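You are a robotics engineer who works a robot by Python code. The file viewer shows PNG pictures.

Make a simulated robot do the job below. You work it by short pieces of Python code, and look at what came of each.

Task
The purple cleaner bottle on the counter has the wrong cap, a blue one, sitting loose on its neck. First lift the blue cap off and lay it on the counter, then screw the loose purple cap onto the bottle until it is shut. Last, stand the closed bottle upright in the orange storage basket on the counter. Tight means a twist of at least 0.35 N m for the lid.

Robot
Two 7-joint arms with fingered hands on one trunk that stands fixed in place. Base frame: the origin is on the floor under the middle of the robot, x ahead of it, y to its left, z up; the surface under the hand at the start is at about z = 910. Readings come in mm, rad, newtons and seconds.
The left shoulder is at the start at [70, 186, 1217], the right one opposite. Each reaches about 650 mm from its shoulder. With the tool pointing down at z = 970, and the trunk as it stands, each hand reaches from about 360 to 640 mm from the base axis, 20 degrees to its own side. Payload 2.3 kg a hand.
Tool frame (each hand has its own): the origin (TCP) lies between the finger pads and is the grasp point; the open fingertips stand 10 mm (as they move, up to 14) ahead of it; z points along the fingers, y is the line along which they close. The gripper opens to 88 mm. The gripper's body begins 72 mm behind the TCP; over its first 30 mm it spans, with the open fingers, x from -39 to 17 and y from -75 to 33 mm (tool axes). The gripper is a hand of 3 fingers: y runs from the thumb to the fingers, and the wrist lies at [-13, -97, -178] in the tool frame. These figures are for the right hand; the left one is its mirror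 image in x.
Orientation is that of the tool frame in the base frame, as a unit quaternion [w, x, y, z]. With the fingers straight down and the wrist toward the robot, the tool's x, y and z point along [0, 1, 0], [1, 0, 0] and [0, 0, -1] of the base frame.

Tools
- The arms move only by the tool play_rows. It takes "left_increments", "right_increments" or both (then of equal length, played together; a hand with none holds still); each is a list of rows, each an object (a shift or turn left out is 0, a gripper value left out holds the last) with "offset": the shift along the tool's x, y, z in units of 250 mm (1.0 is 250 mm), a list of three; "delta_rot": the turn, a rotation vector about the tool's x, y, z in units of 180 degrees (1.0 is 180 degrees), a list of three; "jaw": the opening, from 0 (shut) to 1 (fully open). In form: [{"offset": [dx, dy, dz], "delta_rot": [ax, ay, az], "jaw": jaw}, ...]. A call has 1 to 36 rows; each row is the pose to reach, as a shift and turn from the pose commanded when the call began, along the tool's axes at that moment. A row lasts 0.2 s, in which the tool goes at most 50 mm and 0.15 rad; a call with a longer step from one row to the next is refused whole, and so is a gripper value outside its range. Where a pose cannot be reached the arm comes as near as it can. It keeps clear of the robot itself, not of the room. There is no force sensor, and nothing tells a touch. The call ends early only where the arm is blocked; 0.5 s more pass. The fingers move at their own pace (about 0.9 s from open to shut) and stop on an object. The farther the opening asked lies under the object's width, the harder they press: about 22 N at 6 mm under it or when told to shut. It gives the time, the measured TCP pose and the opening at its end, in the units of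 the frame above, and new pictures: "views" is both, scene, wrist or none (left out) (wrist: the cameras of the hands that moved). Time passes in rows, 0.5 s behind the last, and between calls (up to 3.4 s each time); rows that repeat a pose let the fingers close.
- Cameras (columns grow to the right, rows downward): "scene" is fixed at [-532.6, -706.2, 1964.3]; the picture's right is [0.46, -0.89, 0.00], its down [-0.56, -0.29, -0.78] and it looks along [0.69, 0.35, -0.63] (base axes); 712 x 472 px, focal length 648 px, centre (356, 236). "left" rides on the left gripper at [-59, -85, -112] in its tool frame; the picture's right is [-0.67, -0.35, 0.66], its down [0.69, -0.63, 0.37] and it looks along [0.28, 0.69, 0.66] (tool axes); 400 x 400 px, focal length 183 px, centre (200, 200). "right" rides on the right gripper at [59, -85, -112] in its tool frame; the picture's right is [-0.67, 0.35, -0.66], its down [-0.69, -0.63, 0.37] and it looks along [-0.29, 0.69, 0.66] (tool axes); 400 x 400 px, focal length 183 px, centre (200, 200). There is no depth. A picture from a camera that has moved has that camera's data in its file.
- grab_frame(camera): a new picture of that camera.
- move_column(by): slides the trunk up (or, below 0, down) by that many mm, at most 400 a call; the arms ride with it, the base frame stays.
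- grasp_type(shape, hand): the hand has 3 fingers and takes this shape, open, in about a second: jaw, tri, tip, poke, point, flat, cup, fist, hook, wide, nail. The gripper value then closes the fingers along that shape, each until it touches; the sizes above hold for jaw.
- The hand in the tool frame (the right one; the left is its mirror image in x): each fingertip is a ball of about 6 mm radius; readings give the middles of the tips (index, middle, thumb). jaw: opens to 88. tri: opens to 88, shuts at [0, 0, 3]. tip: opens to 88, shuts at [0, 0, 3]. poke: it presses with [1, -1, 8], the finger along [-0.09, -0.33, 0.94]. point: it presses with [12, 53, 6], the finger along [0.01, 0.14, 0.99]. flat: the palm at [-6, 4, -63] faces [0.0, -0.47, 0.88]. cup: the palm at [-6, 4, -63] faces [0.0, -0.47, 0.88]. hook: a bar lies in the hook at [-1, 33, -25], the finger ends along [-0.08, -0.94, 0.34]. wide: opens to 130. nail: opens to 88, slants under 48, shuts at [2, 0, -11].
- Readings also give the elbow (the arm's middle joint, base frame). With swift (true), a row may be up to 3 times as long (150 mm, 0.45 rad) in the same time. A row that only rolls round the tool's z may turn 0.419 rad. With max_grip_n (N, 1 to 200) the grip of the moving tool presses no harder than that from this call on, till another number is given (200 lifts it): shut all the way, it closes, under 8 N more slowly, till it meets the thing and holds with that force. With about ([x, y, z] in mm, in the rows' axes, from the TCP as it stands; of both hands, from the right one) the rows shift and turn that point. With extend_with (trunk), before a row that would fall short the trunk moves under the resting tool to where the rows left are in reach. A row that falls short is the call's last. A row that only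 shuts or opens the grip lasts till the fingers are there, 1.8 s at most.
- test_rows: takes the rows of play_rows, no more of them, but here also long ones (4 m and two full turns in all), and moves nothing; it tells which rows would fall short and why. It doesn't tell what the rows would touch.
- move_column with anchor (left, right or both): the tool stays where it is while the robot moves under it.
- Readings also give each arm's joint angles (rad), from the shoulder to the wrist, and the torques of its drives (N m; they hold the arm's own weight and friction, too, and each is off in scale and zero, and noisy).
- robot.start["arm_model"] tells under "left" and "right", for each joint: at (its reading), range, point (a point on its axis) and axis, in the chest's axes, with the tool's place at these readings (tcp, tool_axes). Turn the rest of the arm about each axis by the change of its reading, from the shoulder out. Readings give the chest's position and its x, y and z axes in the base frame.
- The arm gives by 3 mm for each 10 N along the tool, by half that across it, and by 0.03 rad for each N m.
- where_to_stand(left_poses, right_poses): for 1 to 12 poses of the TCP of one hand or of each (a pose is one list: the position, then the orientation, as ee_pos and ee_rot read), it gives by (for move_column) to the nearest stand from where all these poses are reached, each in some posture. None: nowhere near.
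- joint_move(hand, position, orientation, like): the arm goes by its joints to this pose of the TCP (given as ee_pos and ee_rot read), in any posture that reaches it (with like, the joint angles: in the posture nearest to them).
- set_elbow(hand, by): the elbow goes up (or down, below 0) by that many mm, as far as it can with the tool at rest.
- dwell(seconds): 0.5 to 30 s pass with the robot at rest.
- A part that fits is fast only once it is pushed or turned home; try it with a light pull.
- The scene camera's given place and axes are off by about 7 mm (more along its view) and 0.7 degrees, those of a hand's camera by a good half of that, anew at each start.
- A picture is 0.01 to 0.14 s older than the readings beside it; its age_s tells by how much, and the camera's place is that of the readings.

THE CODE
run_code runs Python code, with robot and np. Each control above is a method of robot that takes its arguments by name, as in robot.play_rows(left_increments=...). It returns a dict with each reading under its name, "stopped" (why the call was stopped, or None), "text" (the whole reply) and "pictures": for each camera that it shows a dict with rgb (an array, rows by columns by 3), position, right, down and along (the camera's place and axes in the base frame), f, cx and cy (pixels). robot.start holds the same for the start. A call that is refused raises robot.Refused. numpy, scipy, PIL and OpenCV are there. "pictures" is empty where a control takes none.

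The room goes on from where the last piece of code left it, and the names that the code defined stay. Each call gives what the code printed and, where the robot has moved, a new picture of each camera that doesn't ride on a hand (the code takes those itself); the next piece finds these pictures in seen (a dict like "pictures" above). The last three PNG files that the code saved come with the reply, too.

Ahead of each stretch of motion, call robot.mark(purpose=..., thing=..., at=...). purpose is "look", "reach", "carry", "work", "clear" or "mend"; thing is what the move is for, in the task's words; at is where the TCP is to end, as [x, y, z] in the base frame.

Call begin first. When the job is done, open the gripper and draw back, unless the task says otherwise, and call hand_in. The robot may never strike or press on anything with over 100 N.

Request:
begin()

```text
The code runs in /workdir/runs/start0.
time_s: 0.0
left_ee_pos: [379.8, -14.0, 1272.9]
left_ee_rot: [-0.001, 0.707, 0.707, 0.0]
left_gripper_width: 87.8
left_shape: jaw
left_fingertips: [[-4.9, 48.2, 2.3], [8.7, 50.4, 2.3], [-0.7, -50.4, 1.0]]
left_joint angles: [2.539, 0.14, 1.403, 1.424, 1.904, 1.501, -1.895]
left_joint torques: [5.71, 1.06, 2.51, -2.16, -0.21, -0.12, 0.03]
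left_elbow: [203.2, 194.1, 1403.8]
right_ee_pos: [292.5, -350.6, 1307.9]
right_ee_rot: [-0.002, 0.707, 0.707, 0.001]
right_gripper_width: 87.6
right_shape: jaw
right_fingertips: [[4.6, 48.8, 1.8], [-9.2, 49.6, 3.0], [0.3, -49.3, 1.1]]
right_joint angles: [2.733, -0.222, -1.557, 1.58, -2.073, 1.662, 1.763]
right_joint torques: [3.08, -1.41, -1.21, -1.8, 0.38, -0.02, 0.06]
right_elbow: [161.4, -157.6, 1426.4]
trunk travel left (down, up): [-775.0, 65.0]
chest position: [4.0, -1.7, 1216.9]
chest axes: [[1.0, 0.0, -0.0035], [0.0, 1.0, 0.0016], [0.0035, -0.0016, 1.0]]
at 0 s; pictures: scene
```

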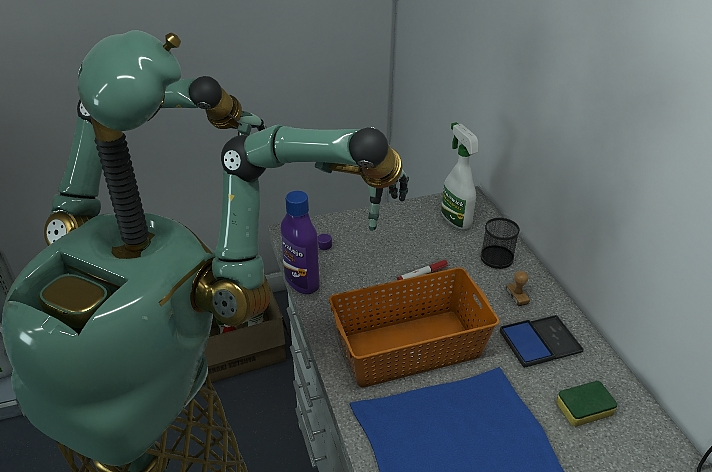

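```python
from PIL import Image
import json
print(robot.start.keys())
print(robot.start['arm_model'])
P={}
for c in ['scene','left','right']:
    r=robot.grab_frame(camera=c)
    p=r['pictures'][c]; P[c]=p
    print(c,{k:v for k,v in p.items() if k!='rgb'})
    im=Image.fromarray(p['rgb'])
    if c=='scene':
        im=im.crop((250,150,560,420)).resize((1240,1080),Image.LANCZOS)
    else: im=im.resize((1000,1000),Image.LANCZOS)
    im.save(c+'.png')
```

```text
dict_keys(['stopped', 'text', 'time_s', 'left_ee_pos', 'left_ee_rot', 'left_gripper_width', 'left_shape', 'left_fingertips', 'left_joint angles', 'left_joint torques', 'left_elbow', 'right_ee_pos', 'right_ee_rot', 'right_gripper_width', 'right_shape', 'right_fingertips', 'right_joint angles', 'right_joint torques', 'right_elbow', 'trunk travel left (down, up)', 'chest position', 'chest axes', 'pictures', 'arm_model'])
{'left': {'at': [2.54015, 0.13945, 1.40237, 1.42454, 1.90381, 1.50133, -1.89473], 'range': [[-1.15192, 2.96706], [-0.40143, 2.56563], [-2.56563, 2.56563], [0.03491, 2.51327], [-2.86234, 2.86234], [-2.00713, 2.00713], [-3.00197, 3.00197]], 'point': [[65.7, 134.1, -0.3], [65.7, 187.9, -0.3], [104.0, 197.5, 55.8], [198.2, 197.5, 187.3], [230.1, 140.0, 215.3], [272.4, 4.3, 235.4], [305.8, 4.2, 191.6]], 'axis': [[0.0, -1.0, 0.0016], [-0.8265, 0.0009, 0.563], [-0.5575, -0.1402, -0.8183], [0.8017, 0.165, -0.5745], [-0.2945, 0.9454, -0.1394], [0.7536, 0.3195, 0.5744], [-0.6066, 0.0016, 0.795]], 'slides': [False, False, False, False, False, False, False], 'tcp': [370.4, -8.8, 58.1], 'tool_axes': [[0.0, 1.0, -0.0021], [1.0, 0.0, 0.0061], [0.0061, -0.0021, -1.0]]}, 'right': {'at': [2.73266, -0.22096, -1.55701, 1.58022, -2.07415, 1.66155, 1.76226], 'range': [[-1.15192, 2.96706], [-0.40143, 2.56563], [-2.56563,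 2.56563], [0.03491, 2.51327], [-2.86234, 2.86234], [-2.00713, 2.00713], [-3.00197, 3.00197]], 'point': [[65.7, -130.3, 0.2], [65.7, -184.0, 0.2], [92.1, -168.9, 61.8], [156.0, -156.0, 209.8], [171.4, -217.2, 243.3], [185.1, -357.6, 270.4], [218.4, -357.7, 226.7]], 'axis': [[0.0, -1.0, 0.0016], [0.9189, -0.0006, -0.3945], [0.3849, 0.2206, 0.8962], [0.9176, 0.0128, -0.3972], [0.0955, -0.9773, 0.189], [0.7805, 0.1913, 0.5951], [0.6066, -0.0018, -0.795]], 'slides': [False, False, False, False, False, False, False], 'tcp': [283.0, -345.3, 93.2], 'tool_axes': [[0.0002, 1.0, -0.0021], [1.0, -0.0002, 0.006], [0.006, -0.0021, -1.0]]}}
scene {'position': array([-532.6, -706.2, 1964.3]), 'right': array([ 0.455 , -0.8905,  0.    ]), 'down': array([-0.5602, -0.2862, -0.7774]), 'along': array([ 0.6922,  0.3537, -0.6291]), 'f': 648.4, 'cx': 356.0, 'cy': 236.0, 'age_s': 0.029}
left {'position': array([ 295.1,  -72.9, 1386.7]), 'right': array([-0.3502, -0.669 , -0.6556]), 'down': array([-0.6302,  0.6861, -0.3634]), 'along': array([ 0.693 ,  0.2859, -0.6618]), 'f': 183.2, 'cx': 200.0, 'cy': 200.0, 'age_s': 0.016}
right {'position': array([ 207.2, -290.2, 1418.8]), 'right': array([ 0.3498, -0.6707,  0.6541]), 'down': array([-0.6299, -0.6852, -0.3657]), 'along': array([ 0.6935, -0.2841, -0.6622]), 'f': 183.2, 'cx': 200.0, 'cy': 200.0, 'age_s': 0.023}
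at 0 s; pictures: scene.png, left.png, right.png
```

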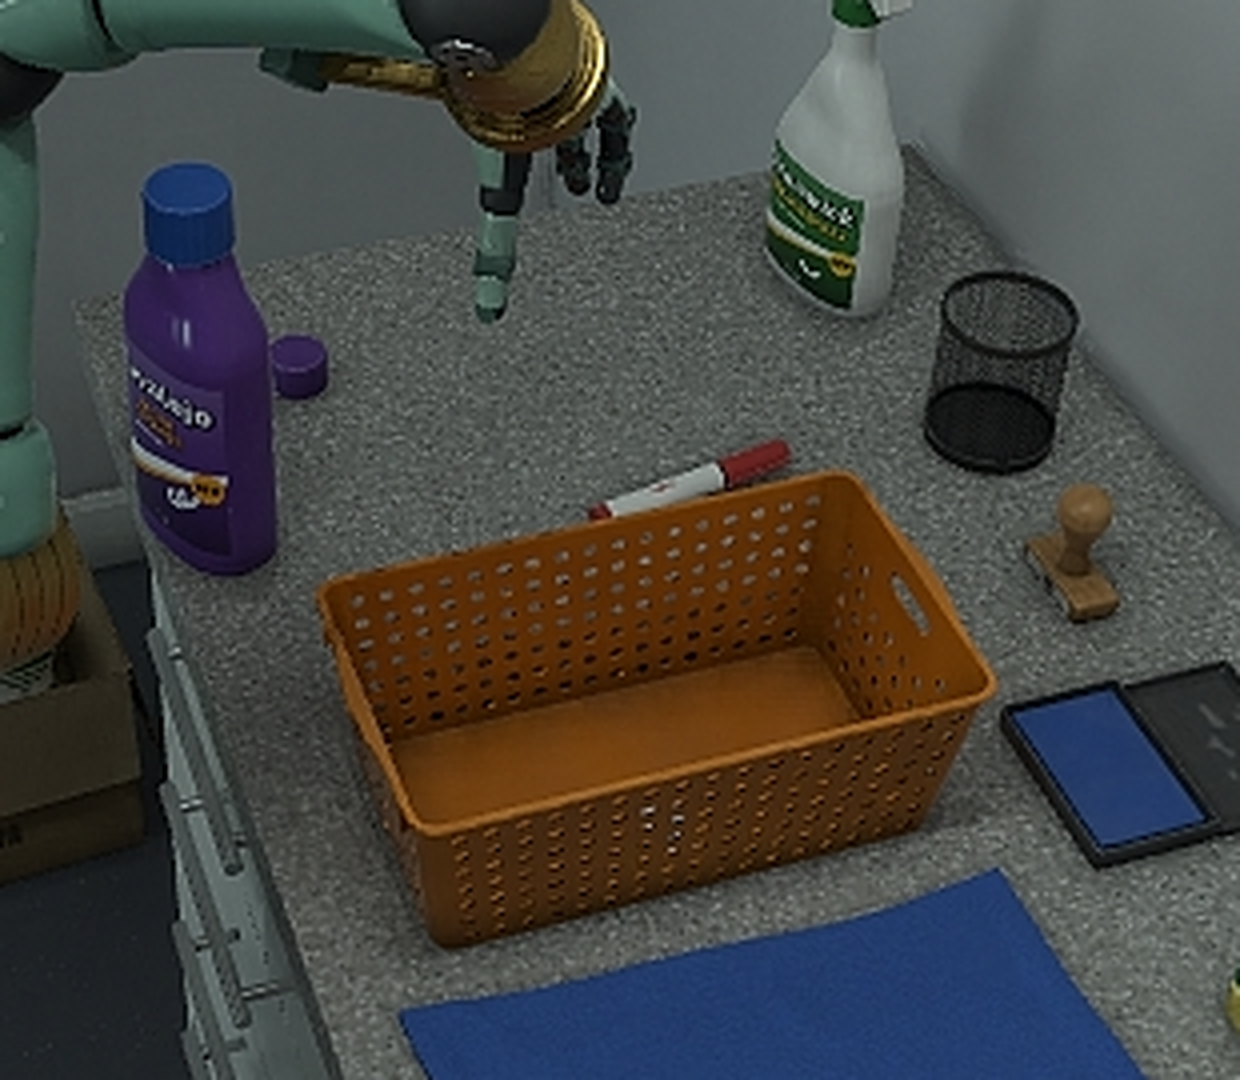

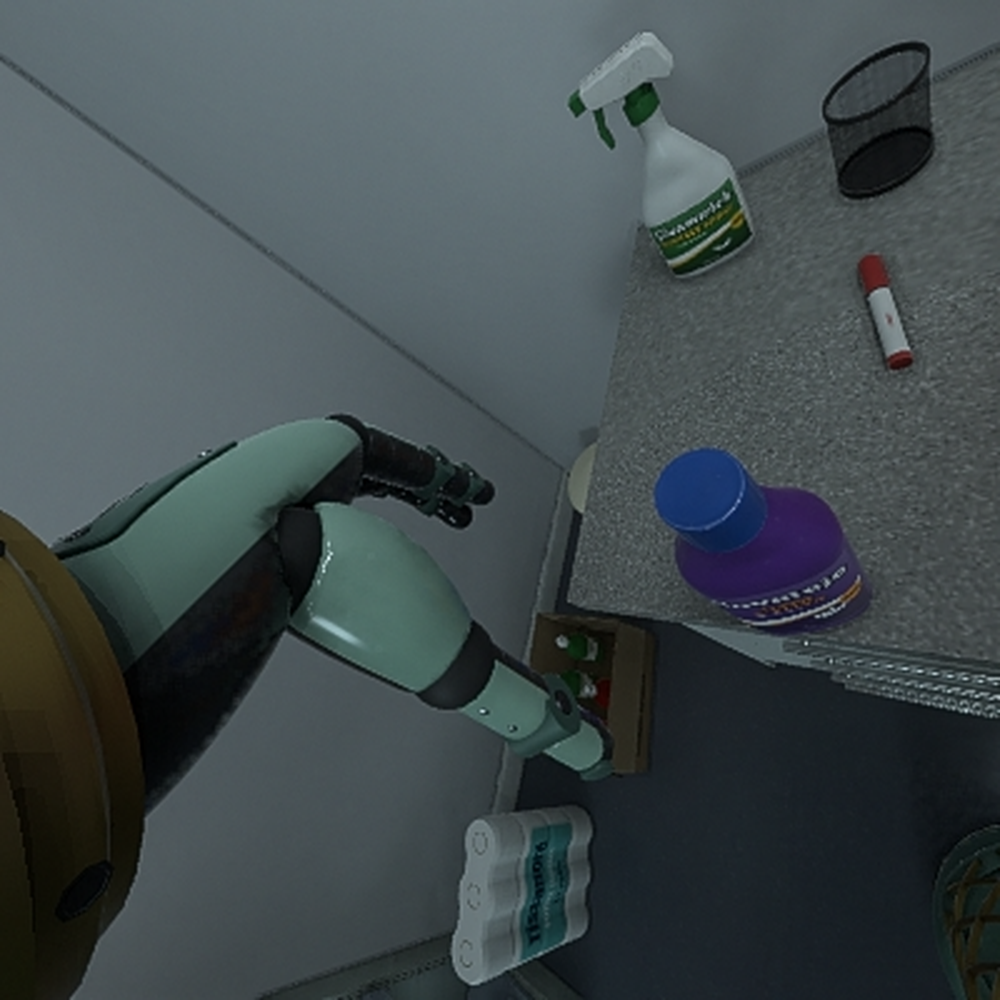

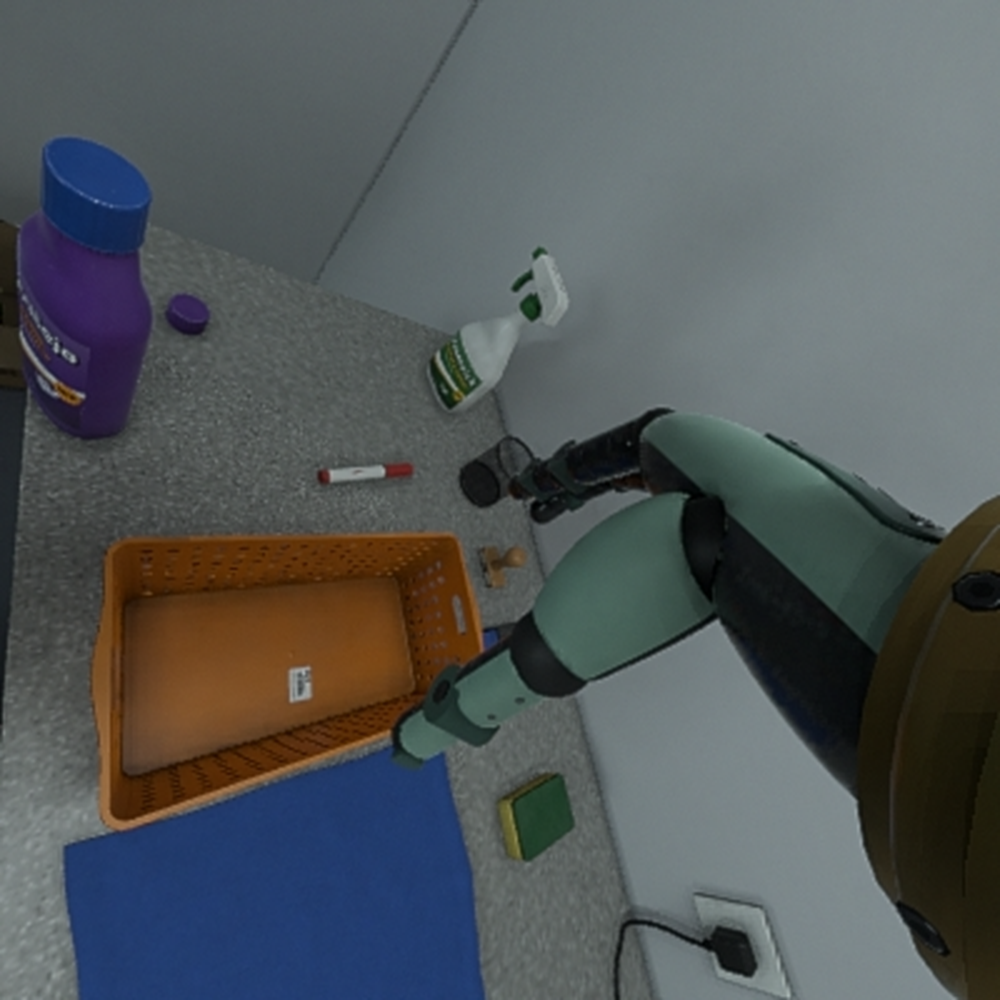

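```python
from PIL import ImageDraw
from scipy.spatial.transform import Rotation as Rot
from scipy.optimize import least_squares
np.set_printoptions(precision=2,suppress=True,linewidth=160)
def ray(p,u,v):
    d=p['along']+p['right']*(u-p['cx'])/p['f']+p['down']*(v-p['cy'])/p['f']
    return np.array(p['position']),d/np.linalg.norm(d)
def onz(p,u,v,z):
    o,d=ray(p,u,v); return o+d*(z-o[2])/d[2]
def proj(p,X):
    X=np.asarray(X,float)-p['position']
    z=X@p['along']
    return np.stack([p['cx']+p['f']*(X@p['right'])/z,p['cy']+p['f']*(X@p['down'])/z],-1)
def tri(obs):
    A=np.zeros((3,3));b=np.zeros(3)
    for p,u,v in obs:
        o,d=ray(p,u,v);M=np.eye(3)-np.outer(d,d);A+=M;b+=M@o
    X=np.linalg.solve(A,b)
    return X,[np.round(proj(p,X)-[u,v],1) for p,u,v in obs]
def crop(p,box,s,name=None,grid=10,pts=None,gain=1.3):
    a=np.clip(p['rgb'].astype(float)*gain,0,255).astype(np.uint8)
    im=Image.fromarray(a).crop(box).resize(((box[2]-box[0])*s,(box[3]-box[1])*s),Image.BICUBIC)
    d=ImageDraw.Draw(im)
    if grid:
        for x in range((box[0]//grid+1)*grid,box[2],grid):
            d.line([((x-box[0])*s,0),((x-box[0])*s,8)],fill=(255,255,0));d.text(((x-box[0])*s+2,8),str(x),fill=(255,255,0))
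        for y in range((box[1]//grid+1)*grid,box[3],grid):
            d.line([(0,(y-box[1])*s),(8,(y-box[1])*s)],fill=(255,255,0));d.text((10,(y-box[1])*s-4),str(y),fill=(255,255,0))
    if pts is not None:
        for q in pts:
            x,y=(q[0]-box[0])*s,(q[1]-box[1])*s
            d.ellipse([x-1,y-1,x+1,y+1],fill=(255,255,0))
    if name: im.save(name)
    return im
crop(P['scene'],(265,180,355,300),10,'a.png');
crop(P['left'],(250,165,370,270),10,'b.png');
crop(P['right'],(0,45,100,185),9,'c.png');
```

```text
at 0 s; pictures: a.png, b.png, c.png
```

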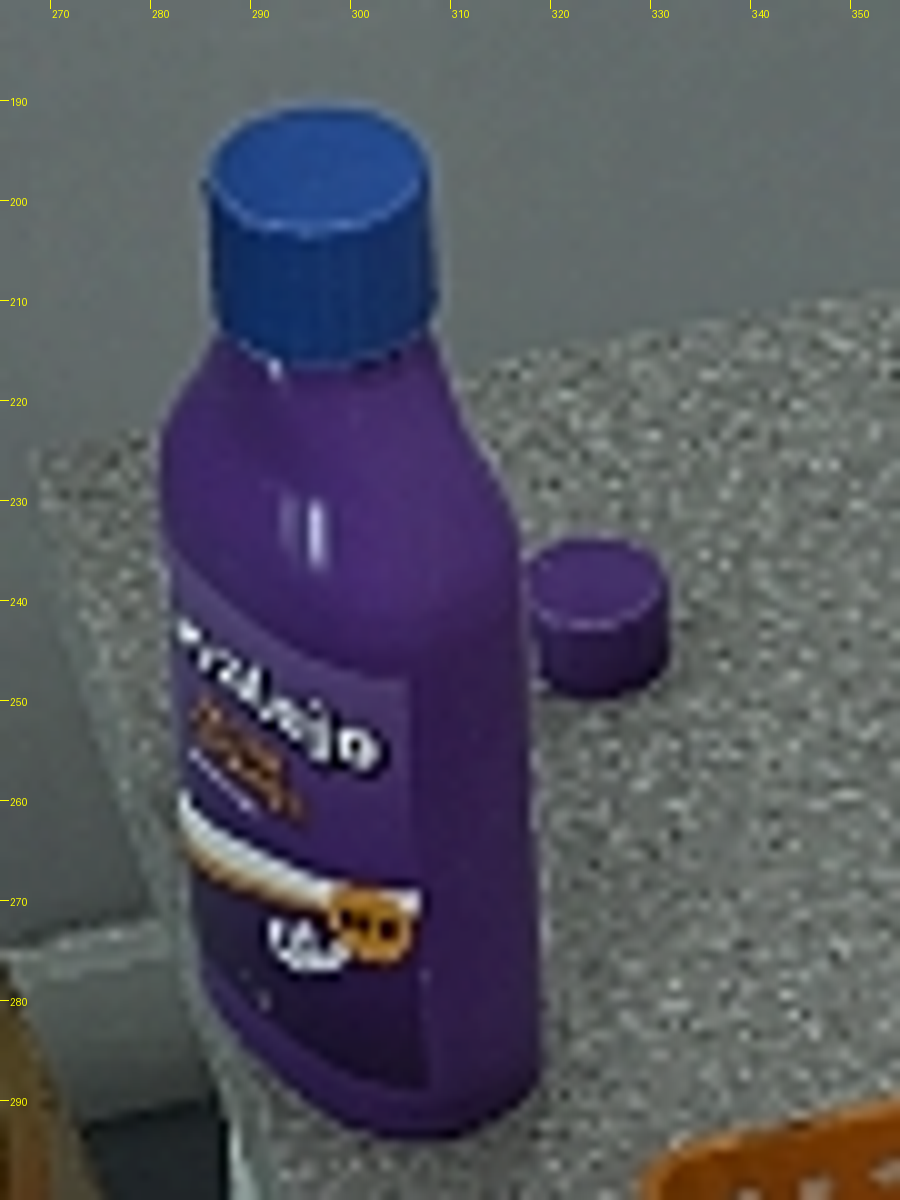

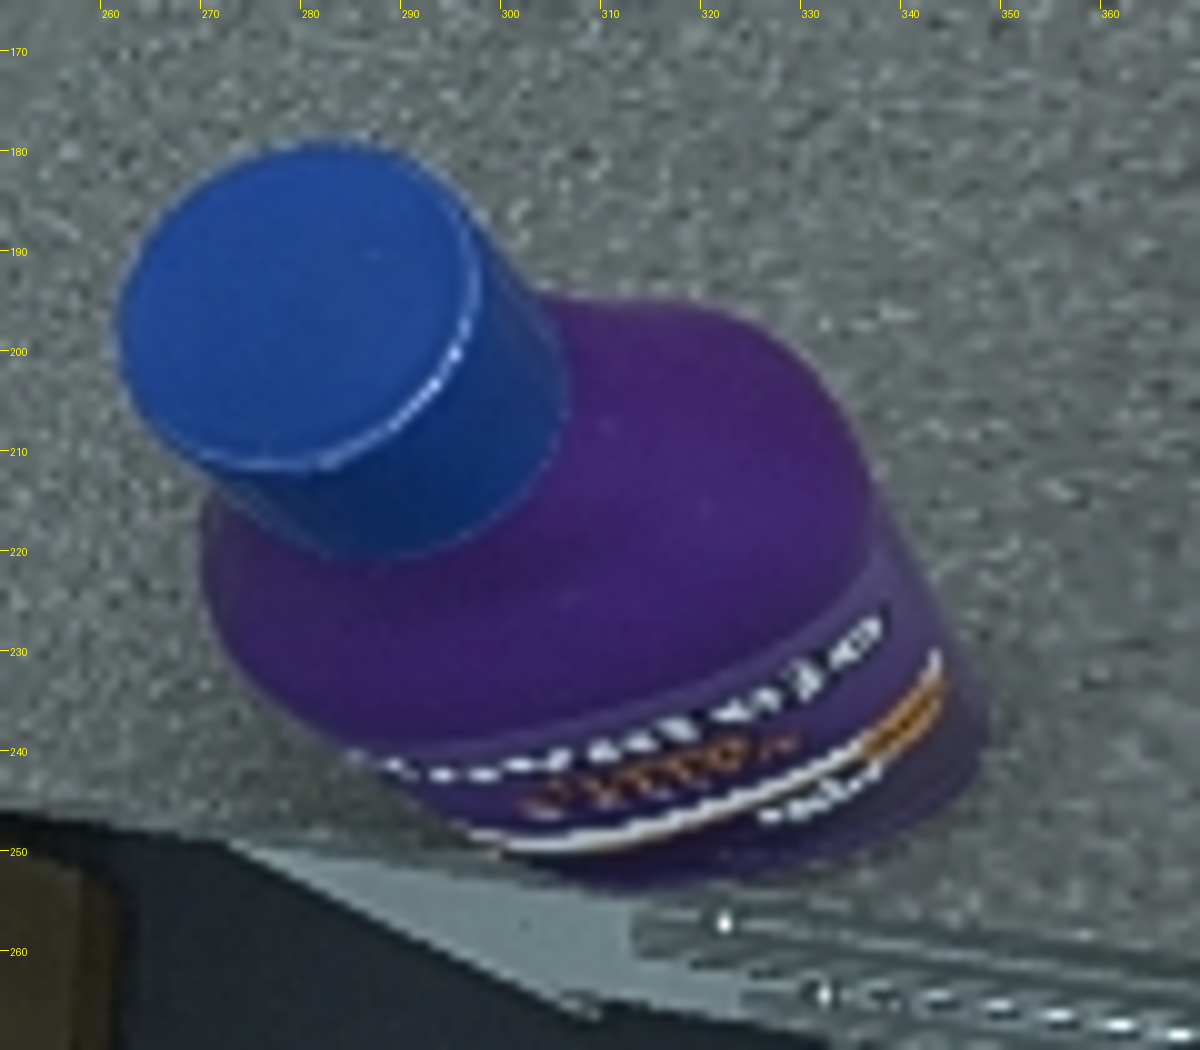

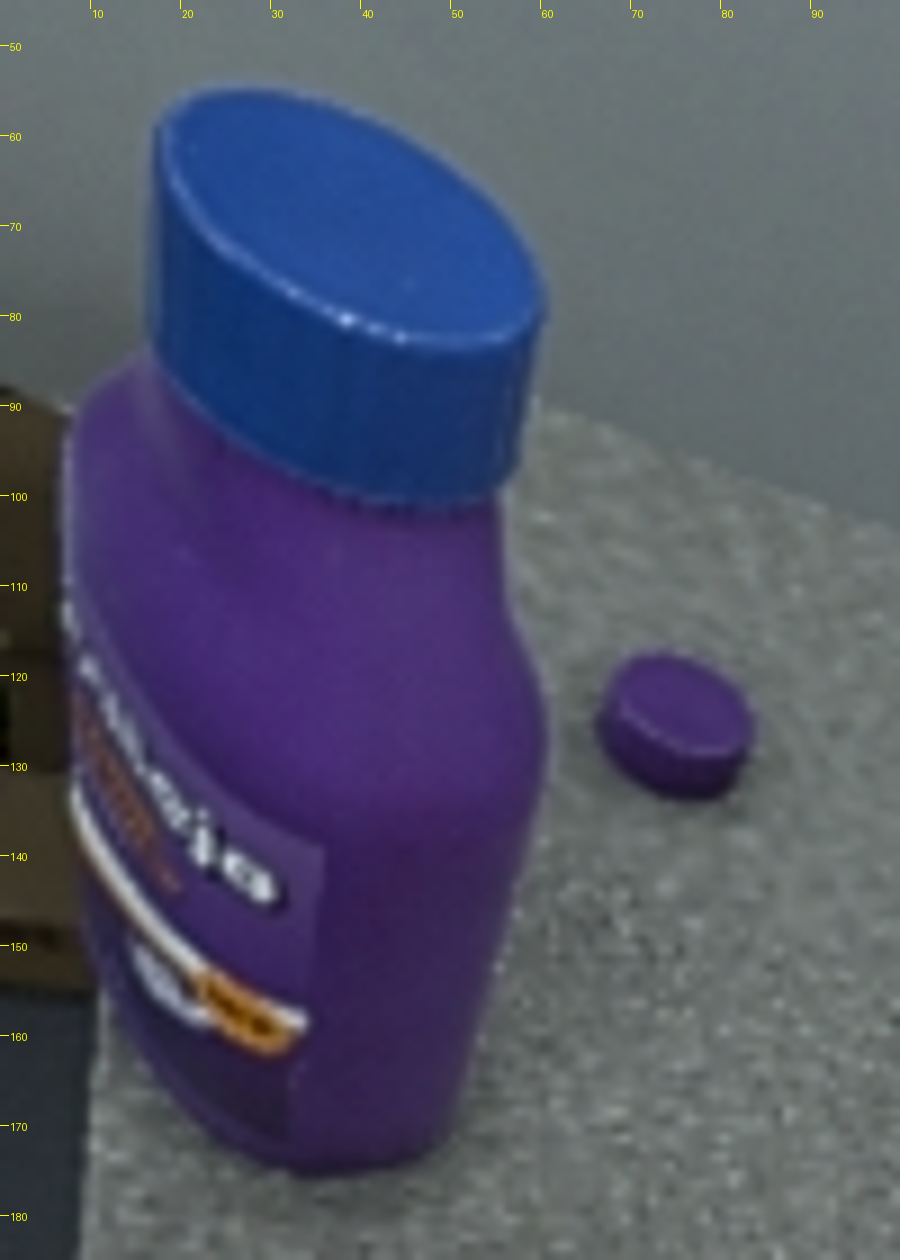

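```python
S,L,R=P['scene'],P['left'],P['right']
print('bluetop',tri([(S,296.6,196.7),(L,279.8,195.3),(R,39,69)]))
print('bluetop LR',tri([(L,279.8,195.3),(R,39,69)]))
print('bluetop SL',tri([(S,296.6,196.7),(L,279.8,195.3)]))
print('purple top',tri([(S,324.6,238.1),(R,75.3,123.2)]))
for z in [925,930,935]: print(z,onz(S,324.6,238.1,z),onz(R,75.3,123.2,z))
# marker
print('marker ends',tri([(S,250+598/4,150+513/4),(L,901/2.5,362/2.5),(R,322/2.5,477/2.5)]),tri([(S,250+787/4,150+451/4),(L,870/2.5,259/2.5),(R,411/2.5,469/2.5)]))
# basket rim
print('rim',tri([(S,250+324/4,150+590/4),(R,110/2.5,543/2.5)]),tri([(S,250+850/4,150+476/4),(R,456/2.5,535/2.5)]),tri([(S,250+424/4,150+833/4),(R,108/2.5,826/2.5)]))
for z in [1000,1010,1020]:
    print(z,[onz(S,250+u/4,150+v/4,z) for u,v in [(320,588),(853,472),(997,692),(424,836)]])
print('floor',[onz(R,u/2.5,v/2.5,912) for u,v in [(124,600),(398,577),(416,690),(124,775)]])
print('counter edge',[onz(L,u/2.5,v/2.5,910) for u,v in [(568,603),(640,230),(800,638),(990,660)]], onz(S,268,225,910),onz(S,250+330/4,150+1075/4,910),onz(R,10,160,910),onz(R,1,290,910))
print('cup',onz(S,250+990/4,150+425/4,912),'spray',onz(S,250+830/4,150+275/4,912))
```

```text
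bluetop (array([ 430.02,  -75.81, 1153.75]), [array([ 2.2, -2.2]), array([-0.1,  2.9]), array([-1.8,  1.4])])
bluetop LR (array([ 430.02,  -78.48, 1159.11]), [array([0. , 0.1]), array([ 0.1, -0. ])])
bluetop SL (array([ 428.81,  -75.81, 1152.5 ]), [array([ 2. , -1.4]), array([0.9, 3.8])])
purple top (array([607.27, -32.78, 887.54]), [array([0.6, 0.1]), array([-0.6, -0.3])])
925 [567.14 -54.77 925.  ] [579.55 -52.3  925.  ]
930 [561.85 -57.9  930.  ] [575.78 -54.71 930.  ]
935 [556.56 -61.04 935.  ] [572.01 -57.12 935.  ]
marker ends (array([ 533.85, -282.79,  915.3 ]), [array([ 1.8, -1.7]), array([0.2, 1.1]), array([-1.1,  0.4])]) (array([ 642.24, -360.82,  914.08]), [array([ 1.5, -2.6]), array([0.1, 1.3]), array([-0.9,  0.9])])
rim (array([ 317.69, -214.74, 1003.78]), [array([0.9, 0. ]), array([-1.3, -0.3])]) (array([ 527.79, -432.73, 1013.34]), [array([ 1.9, -2.6]), array([-2.2,  1.2])]) (array([ 190.18, -341.21, 1011.7 ]), [array([ 2. , -0.2]), array([-3.4,  0.5])])
1000 [array([ 320.49, -208.44, 1000.  ]), array([ 536.22, -428.41, 1000.  ]), array([ 410.86, -550.31, 1000.  ]), array([ 194.97, -334.41, 1000.  ])]
1010 [array([ 311.65, -213.61, 1010.  ]), array([ 525.14, -431.29, 1010.  ]), array([ 401.07, -551.93, 1010.  ]), array([ 187.43, -338.27, 1010.  ])]
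1020 [array([ 302.8 , -218.77, 1020.  ]), array([ 514.05, -434.17, 1020.  ]), array([ 391.29, -553.55, 1020.  ]), array([ 179.88, -342.12, 1020.  ])]
floor [array([ 313.71, -243.88,  912.  ]), array([ 504.33, -435.9 ,  912.  ]), array([ 406.93, -531.88,  912.  ]), array([ 217.24, -341.96,  912.  ])]
counter edge [array([578.15, 120.35, 910.  ]), array([ 999.49, -310.57,  910.  ]), array([403.77, -51.3 , 910.  ]), array([ 326.51, -133.73,  910.  ])] [562.85 114.45 910.  ] [ 111.03 -326.71  910.  ] [396.17 -63.75 910.  ] [ 208.54 -254.86  910.  ]
cup [ 713.97 -463.93  912.  ] spray [ 813.57 -322.38  912.  ]
at 0 s; pictures: none, as the robot has not moved
```

```python
import cv2
AM=robot.start['arm_model']
def fk(hand,q,full=False):
    m=AM[hand]; Rm=np.eye(3); t=np.zeros(3); pts=[];axs=[]
    for i in range(7):
        a=np.array(m['axis'][i]);a=a/np.linalg.norm(a);p=np.array(m['point'][i])
        pts.append(Rm@p+t);axs.append(Rm@a)
        Ri=Rot.from_rotvec(a*(q[i]-m['at'][i])).as_matrix()
        t=Rm@(p-Ri@p)+t; Rm=Rm@Ri
    X=Rm@np.array(m['tcp'])+t; Rt=Rm@np.array(m['tool_axes']).T
    if full: return X,Rt,np.array(pts),np.array(axs)
    return X,Rt
CH=np.array([4,-1.7,1216.9])
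def ik(hand,X,Rt,q0,dz=0,it=60):
    rng=np.array(AM[hand]['range']);q=np.array(q0,float)
    Xc=np.array(X)-CH-[0,0,dz]
    for k in range(it):
        x,r,pts,axs=fk(hand,q,True)
        e=np.r_[(Xc-x)/200,Rot.from_matrix(Rt@r.T).as_rotvec()]
        if np.linalg.norm(e)<2e-3: break
        J=np.vstack([np.cross(axs,x-pts).T/200,axs.T])
        w=np.ones(7)
        for _ in range(3):
            Jw=J*w
            dq=w*(Jw.T@np.linalg.solve(Jw@Jw.T+0.002*np.eye(6),e))
            bad=((q<=rng[:,0]+0.031)&(dq<0))|((q>=rng[:,1]-0.031)&(dq>0))
            if not bad.any():break
            w[bad]=0
        dq*=min(1,0.3/max(1e-9,np.abs(dq).max()))
        q=np.clip(q+dq,rng[:,0]+0.03,rng[:,1]-0.03)
    return q,np.linalg.norm(e)
def Rdown(yaw):
    return Rot.from_euler('z',yaw,degrees=True).as_matrix()@np.array([[0,1,0],[1,0,0],[0,0,-1.]]).T
def quat(Rm):
    x,y,z,w=Rot.from_matrix(Rm).as_quat();return [float(w),float(x),float(y),float(z)]
def q2R(q): return Rot.from_quat([q[1],q[2],q[3],q[0]]).as_matrix()
for hand in ['left','right']:
  for X in [(430,-78,1135),(575,-54,923)]:
    for dz in [60,0,-80,-160]:
        ok=[]
        for sg in [1,-1]:
            q=AM[hand]['at']
            for yaw in range(0,sg*200,sg*10):
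                q,e=ik(hand,X,Rdown(yaw),q,dz)
                if e<0.01: ok.append(yaw)
        print(hand,X,dz,sorted(set(ok)))
# bottle shape
def mask_purple(p):
    a=p['rgb'].astype(float)
    return ((a[...,2]-a[...,1]>14)&(a[...,0]-a[...,1]>5))
ims=[Image.fromarray((mask_purple(p)*255).astype(np.uint8)).crop(b).resize((400,500)) for p,b in [(S,(265,180,355,300)),(L,(250,165,370,270)),(R,(0,45,100,185))]]
o=Image.new('L',(1200,500));[o.paste(im,(400*i,0)) for i,im in enumerate(ims)];o.save('a.png')
```

```text
left (430, -78, 1135) 60 [-110, -60, -50, -40, -30, -20, -10, 0, 10, 20, 30]
left (430, -78, 1135) 0 [-60, -50, -40, -30, -20, -10, 0, 10, 20, 30]
left (430, -78, 1135) -80 [-50, -40, -30, -20, -10, 0, 10, 20]
left (430, -78, 1135) -160 [-40, -30, -20, -10]
left (575, -54, 923) 60 []
left (575, -54, 923) 0 []
left (575, -54, 923) -80 []
left (575, -54, 923) -160 []
right (430, -78, 1135) 60 [-110, -100, -90, -80, -70, -60, -50, -40, -30, 0, 10, 20, 30, 40, 50, 60, 70, 80, 90, 100, 110, 120, 130]
right (430, -78, 1135) 0 [-100, -90, -80, -70, -60, -50, -40, 10, 20, 30, 40, 50, 60, 70, 80, 90, 100, 110, 120, 130]
right (430, -78, 1135) -80 [-80, -70, -60, 20, 30, 40, 50, 60, 70, 80, 90, 100, 110]
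right (430, -78, 1135) -160 [20, 30, 40, 50, 60, 70, 80]
right (575, -54, 923) 60 []
right (575, -54, 923) 0 [0, 10, 20]
right (575, -54, 923) -80 [10, 20, 30, 40]
right (575, -54, 923) -160 [10, 20, 30]
at 0 s; pictures: a.png
```

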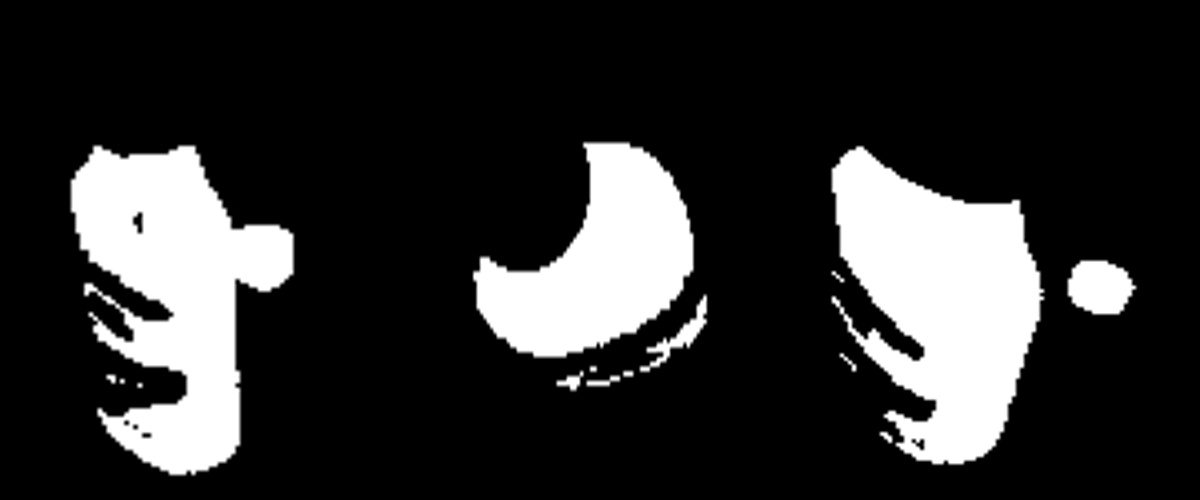

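```python
sil={'S':[(265+x/10,180+y/10) for x,y in [(161,450),(163,520),(170,600),(180,750),(188,900),(197,980),(220,1030),(260,1075),(320,1115),(400,1138),(470,1130),(520,1100),(543,1050),(540,900),(534,750),(520,540),(500,480),(465,420),(435,335),(222,340),(190,385)]],
'L':[(250+x/10,165+y/10) for x,y in [(540,290),(620,298),(700,298),(770,325),(830,390),(875,480),(930,590),(985,690),(990,740),(965,790),(900,835),(800,870),(700,885),(620,890),(540,868),(450,825),(350,765),(260,700),(210,620),(200,550),(213,490)]],
'R':[(x/9,45+y/9) for x,y in [(145,355),(90,390),(66,440),(62,520),(68,650),(74,800),(88,920),(115,1010),(160,1090),(220,1145),(300,1175),(390,1170),(445,1135),(470,1060),(510,930),(540,800),(548,730),(530,660),(505,600),(500,500)]]}
bsil={'S':[(265+x/10,180+y/10) for x,y in [(207,180),(235,130),(315,104),(390,122),(428,170),(434,240),(437,295),(400,348),(325,368),(250,348),(214,300),(210,240)]],
'L':[(250+x/10,165+y/10) for x,y in [(115,330),(145,235),(220,165),(330,137),(420,160),(475,215),(530,285),(568,370),(555,460),(480,535),(380,562),(290,535),(200,465),(135,405)]],
'R':[(x/9,45+y/9) for x,y in [(155,130),(190,95),(250,87),(350,110),(450,170),(525,240),(547,300),(535,380),(515,470),(440,507),(330,488),(230,435),(150,340),(150,240)]]}
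psil={'S':[(265+x/10,180+y/10) for x,y in [(535,562),(595,537),(650,555),(668,595),(668,660),(640,690),(595,699),(545,682)]],
'R':[(x/9,45+y/9) for x,y in [(600,715),(615,668),(660,650),(720,675),(753,725),(740,782),(695,800),(640,785),(607,750)]]}
marks=[{'S':(250+598/4,150+513/4),'L':(901/2.5,362/2.5),'R':(322/2.5,477/2.5)},{'S':(250+787/4,150+451/4),'L':(870/2.5,259/2.5),'R':(411/2.5,469/2.5)},
{'S':(250+324/4,150+590/4),'R':(110/2.5,543/2.5)},{'S':(250+850/4,150+476/4),'R':(456/2.5,535/2.5)},{'S':(250+424/4,150+833/4),'R':(108/2.5,826/2.5)},
{'S':(250+402/4,150+1012/4),'R':(64/2.5,846/2.5)},{'S':(268,225),'L':(568/2.5,603/2.5)},{'S':(250+1087/4,150+511/4),'R':(516/2.5,557/2.5)},{'S':(250+990/4,150+425/4),'L':(886/2.5,162/2.5),'R':(480/2.5,484/2.5)}]
def adj(p,c):
    Rm=Rot.from_rotvec(c[3:6]).as_matrix();q=dict(p)
    q['position']=p['position']+c[:3]
    for k in ['right','down','along']: q[k]=Rm@p[k]
    return q
def cylres(p,uv,x,y,r,z0,z1):
    out=[]
    zs=np.linspace(z0,z1,40)
    for u,v in uv:
        o,d=ray(p,u,v);Q=o+np.outer((zs-o[2])/d[2],d)
        dist=np.hypot(Q[:,0]-x,Q[:,1]-y)-r;i=dist.argmin()
        out.append(dist[i]*p['f']/np.linalg.norm(Q[i]-o))
    return np.array(out)
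def botres(p,uv,x,y,a,b,n,phi,z0,z1,z2,rn):
    zs=np.r_[np.linspace(z0+2,z1,50),np.linspace(z1,z2+5,30)]
    s=np.clip((zs-z1)/(z2-z1),0,1);s=s*s*(3-2*s)
    A=a+(rn-a)*s;B=b+(rn-b)*s;N=n+(2-n)*s;out=[]
    for u,v in uv:
        o,d=ray(p,u,v);Q=o+np.outer((zs-o[2])/d[2],d)
        dx=Q[:,0]-x;dy=Q[:,1]-y;e=dx*np.cos(phi)+dy*np.sin(phi);f=-dx*np.sin(phi)+dy*np.cos(phi)
        g=(np.abs(e/A)**N+np.abs(f/B)**N)**(1/N);dist=np.hypot(e,f)*(1-1/g);i=dist.argmin()
        out.append(dist[i]*p['f']/np.linalg.norm(Q[i]-o))
    return np.array(out)
def res(v):
    C={'S':adj(S,v[0:6]),'L':adj(L,v[6:12]),'R':adj(R,v[12:18])}
    r=[v[0:3]/6,v[3:6]/0.008,v[6:9]/3,v[9:12]/0.005,v[12:15]/3,v[15:18]/0.005]
    x,y,a,b,n,phi,z0,z1,z2,rn,br,bz0,bz1,px,py,pr,ph=v[18:]
    for k in C:
        r.append(botres(C[k],sil[k],x,y,a,b,n,phi,z0,z1,z2,rn)/0.7)
        r.append(cylres(C[k],bsil[k],x,y,br,bz0,bz1)/0.5)
        if k in psil: r.append(cylres(C[k],psil[k],px,py,pr,z0,z0+ph)/0.5)
    for j,m in enumerate(marks):
        obs=[(C[k],*m[k]) for k in m];X,_=tri(obs)
        for p,u,w in obs: r.append((proj(p,X)-[u,w])/0.8)
        if j in(5,6): r.append([(X[2]-z0)/3])
    r.append([(z0-910)/4])
    return np.concatenate(r)
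v0=np.r_[np.zeros(18),430,-78,50,32,2.5,0.8,910,1060,1120,20,24,1122,1157,575,-54,18,22]
sol=least_squares(res,v0,x_scale=np.r_[np.tile([1,1,1,.002,.002,.002],3),1,1,1,1,.1,.02,np.ones(11)],loss='soft_l1')
v=sol.x;print(sol.cost,len(sol.fun));print(v[:18].reshape(3,6)*[1,1,1,57.3,57.3,57.3])
print(dict(zip('x,y,a,b,n,phi,z0,z1,z2,rn,br,bz0,bz1,px,py,pr,ph'.split(','),v[18:].round(2))))
cS=v[:6].copy();C={'S':adj(S,v[0:6]),'L':adj(L,v[6:12]),'R':adj(R,v[12:18])}
for m in marks: print(tri([(C[k],*m[k]) for k in m]))
v_init=v.copy()
```

```text
20.741360042529237 182
[[ 0.12 -2.84  0.25 -0.08 -0.5  -0.06]
 [ 0.89 -0.03 -3.17 -0.3  -0.28  0.06]
 [-0.92  0.69  1.39 -0.3  -0.14 -0.09]]
{'x': np.float64(431.82), 'y': np.float64(-78.99), 'a': np.float64(50.05), 'b': np.float64(31.7), 'n': np.float64(2.53), 'phi': np.float64(1.15), 'z0': np.float64(911.63), 'z1': np.float64(1059.99), 'z2': np.float64(1122.29), 'rn': np.float64(21.85), 'br': np.float64(24.17), 'bz0': np.float64(1122.92), 'bz1': np.float64(1158.21), 'px': np.float64(576.05), 'py': np.float64(-60.1), 'pr': np.float64(18.71), 'ph': np.float64(22.02)}
(array([ 537.13, -285.61,  920.59]), [array([-0.3,  0.8]), array([ 0.2, -0.6]), array([ 0.1, -0.5])])
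(array([ 647.6 , -364.07,  917.41]), [array([-0.3,  0.2]), array([-0.3, -0.2]), array([0. , 0.2])])
(array([ 314.94, -222.41, 1022.02]), [array([-0.8,  0. ]), array([1.2, 0.2])])
(array([ 531.83, -436.49, 1019.46]), [array([ 0.4, -0.6]), array([-0.5,  0.3])])
(array([ 192.67, -344.75, 1022.67]), [array([-0.1,  0.1]), array([ 0.2, -0. ])])
(array([ 169.97, -345.02,  913.94]), [array([-0.,  0.]), array([ 0., -0.])])
(array([579.2 , 115.28, 911.93]), [array([-0.5,  0.1]), array([ 0.1, -0.4])])
(array([ 621.6 , -552.3 ,  968.58]), [array([ 0.2, -0.3]), array([-0.2,  0.1])])
(array([ 731.57, -467.05,  914.65]), [array([-0.4,  0.4]), array([-0.5, -0.1]), array([0.2, 0.2])])
at 0 s; pictures: none, as the robot has not moved
```

```python
st=robot.start
Sx=adj(S,cS)
pts=[]
for h,sx in [('right',1),('left',-1)]:
    X=np.array(st[h+'_ee_pos']);Rm=q2R(st[h+'_ee_rot'])
    loc=np.array(st[h+'_fingertips']+[[0,0,0],[59*sx,-85,-112],[-13*sx,-97,-178]])
    W=X+loc@Rm.T
    x,r,pp,aa=fk(h,st[h+'_joint angles'],True)
    print(h,(pp+CH-X)@Rm,aa[-1]@Rm)
    pts+=list(proj(Sx,W))+list(proj(Sx,pp+CH))
    print(proj(Sx,W))
crop(S,(290,110,430,245),9,'a.png',pts=pts,gain=1.5)
crop(S,(150,60,300,200),8,'b.png',pts=pts,gain=1.5);
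```

```text
right [[ 218.21 -222.67   92.04]
 [ 164.51 -222.67   91.81]
 [ 179.94 -196.39   30.25]
 [ 193.64 -132.75 -117.8 ]
 [ 132.63 -117.38 -151.65]
 [  -7.62 -103.65 -179.53]
 [  -7.9   -70.23 -135.93]] [-0.01  0.61  0.79]
[[395.45 194.75]
 [402.73 197.17]
 [373.54 225.09]
 [386.23 209.08]
 [331.26 168.88]
 [370.72 146.66]]
left [[ 146.32 -310.02   56.95]
 [ 200.12 -310.02   57.02]
 [ 209.84 -271.74    0.93]
 [ 210.11 -177.58 -130.6 ]
 [ 152.69 -145.69 -158.77]
 [  17.04 -103.39 -179.25]
 [  16.81  -69.97 -135.46]] [ 0.   -0.61 -0.79]
[[268.15 145.91]
 [263.23 143.87]
 [238.85 167.61]
 [252.96 155.19]
 [247.91 131.58]
 [206.24  91.94]]
at 0 s; pictures: a.png, b.png
```

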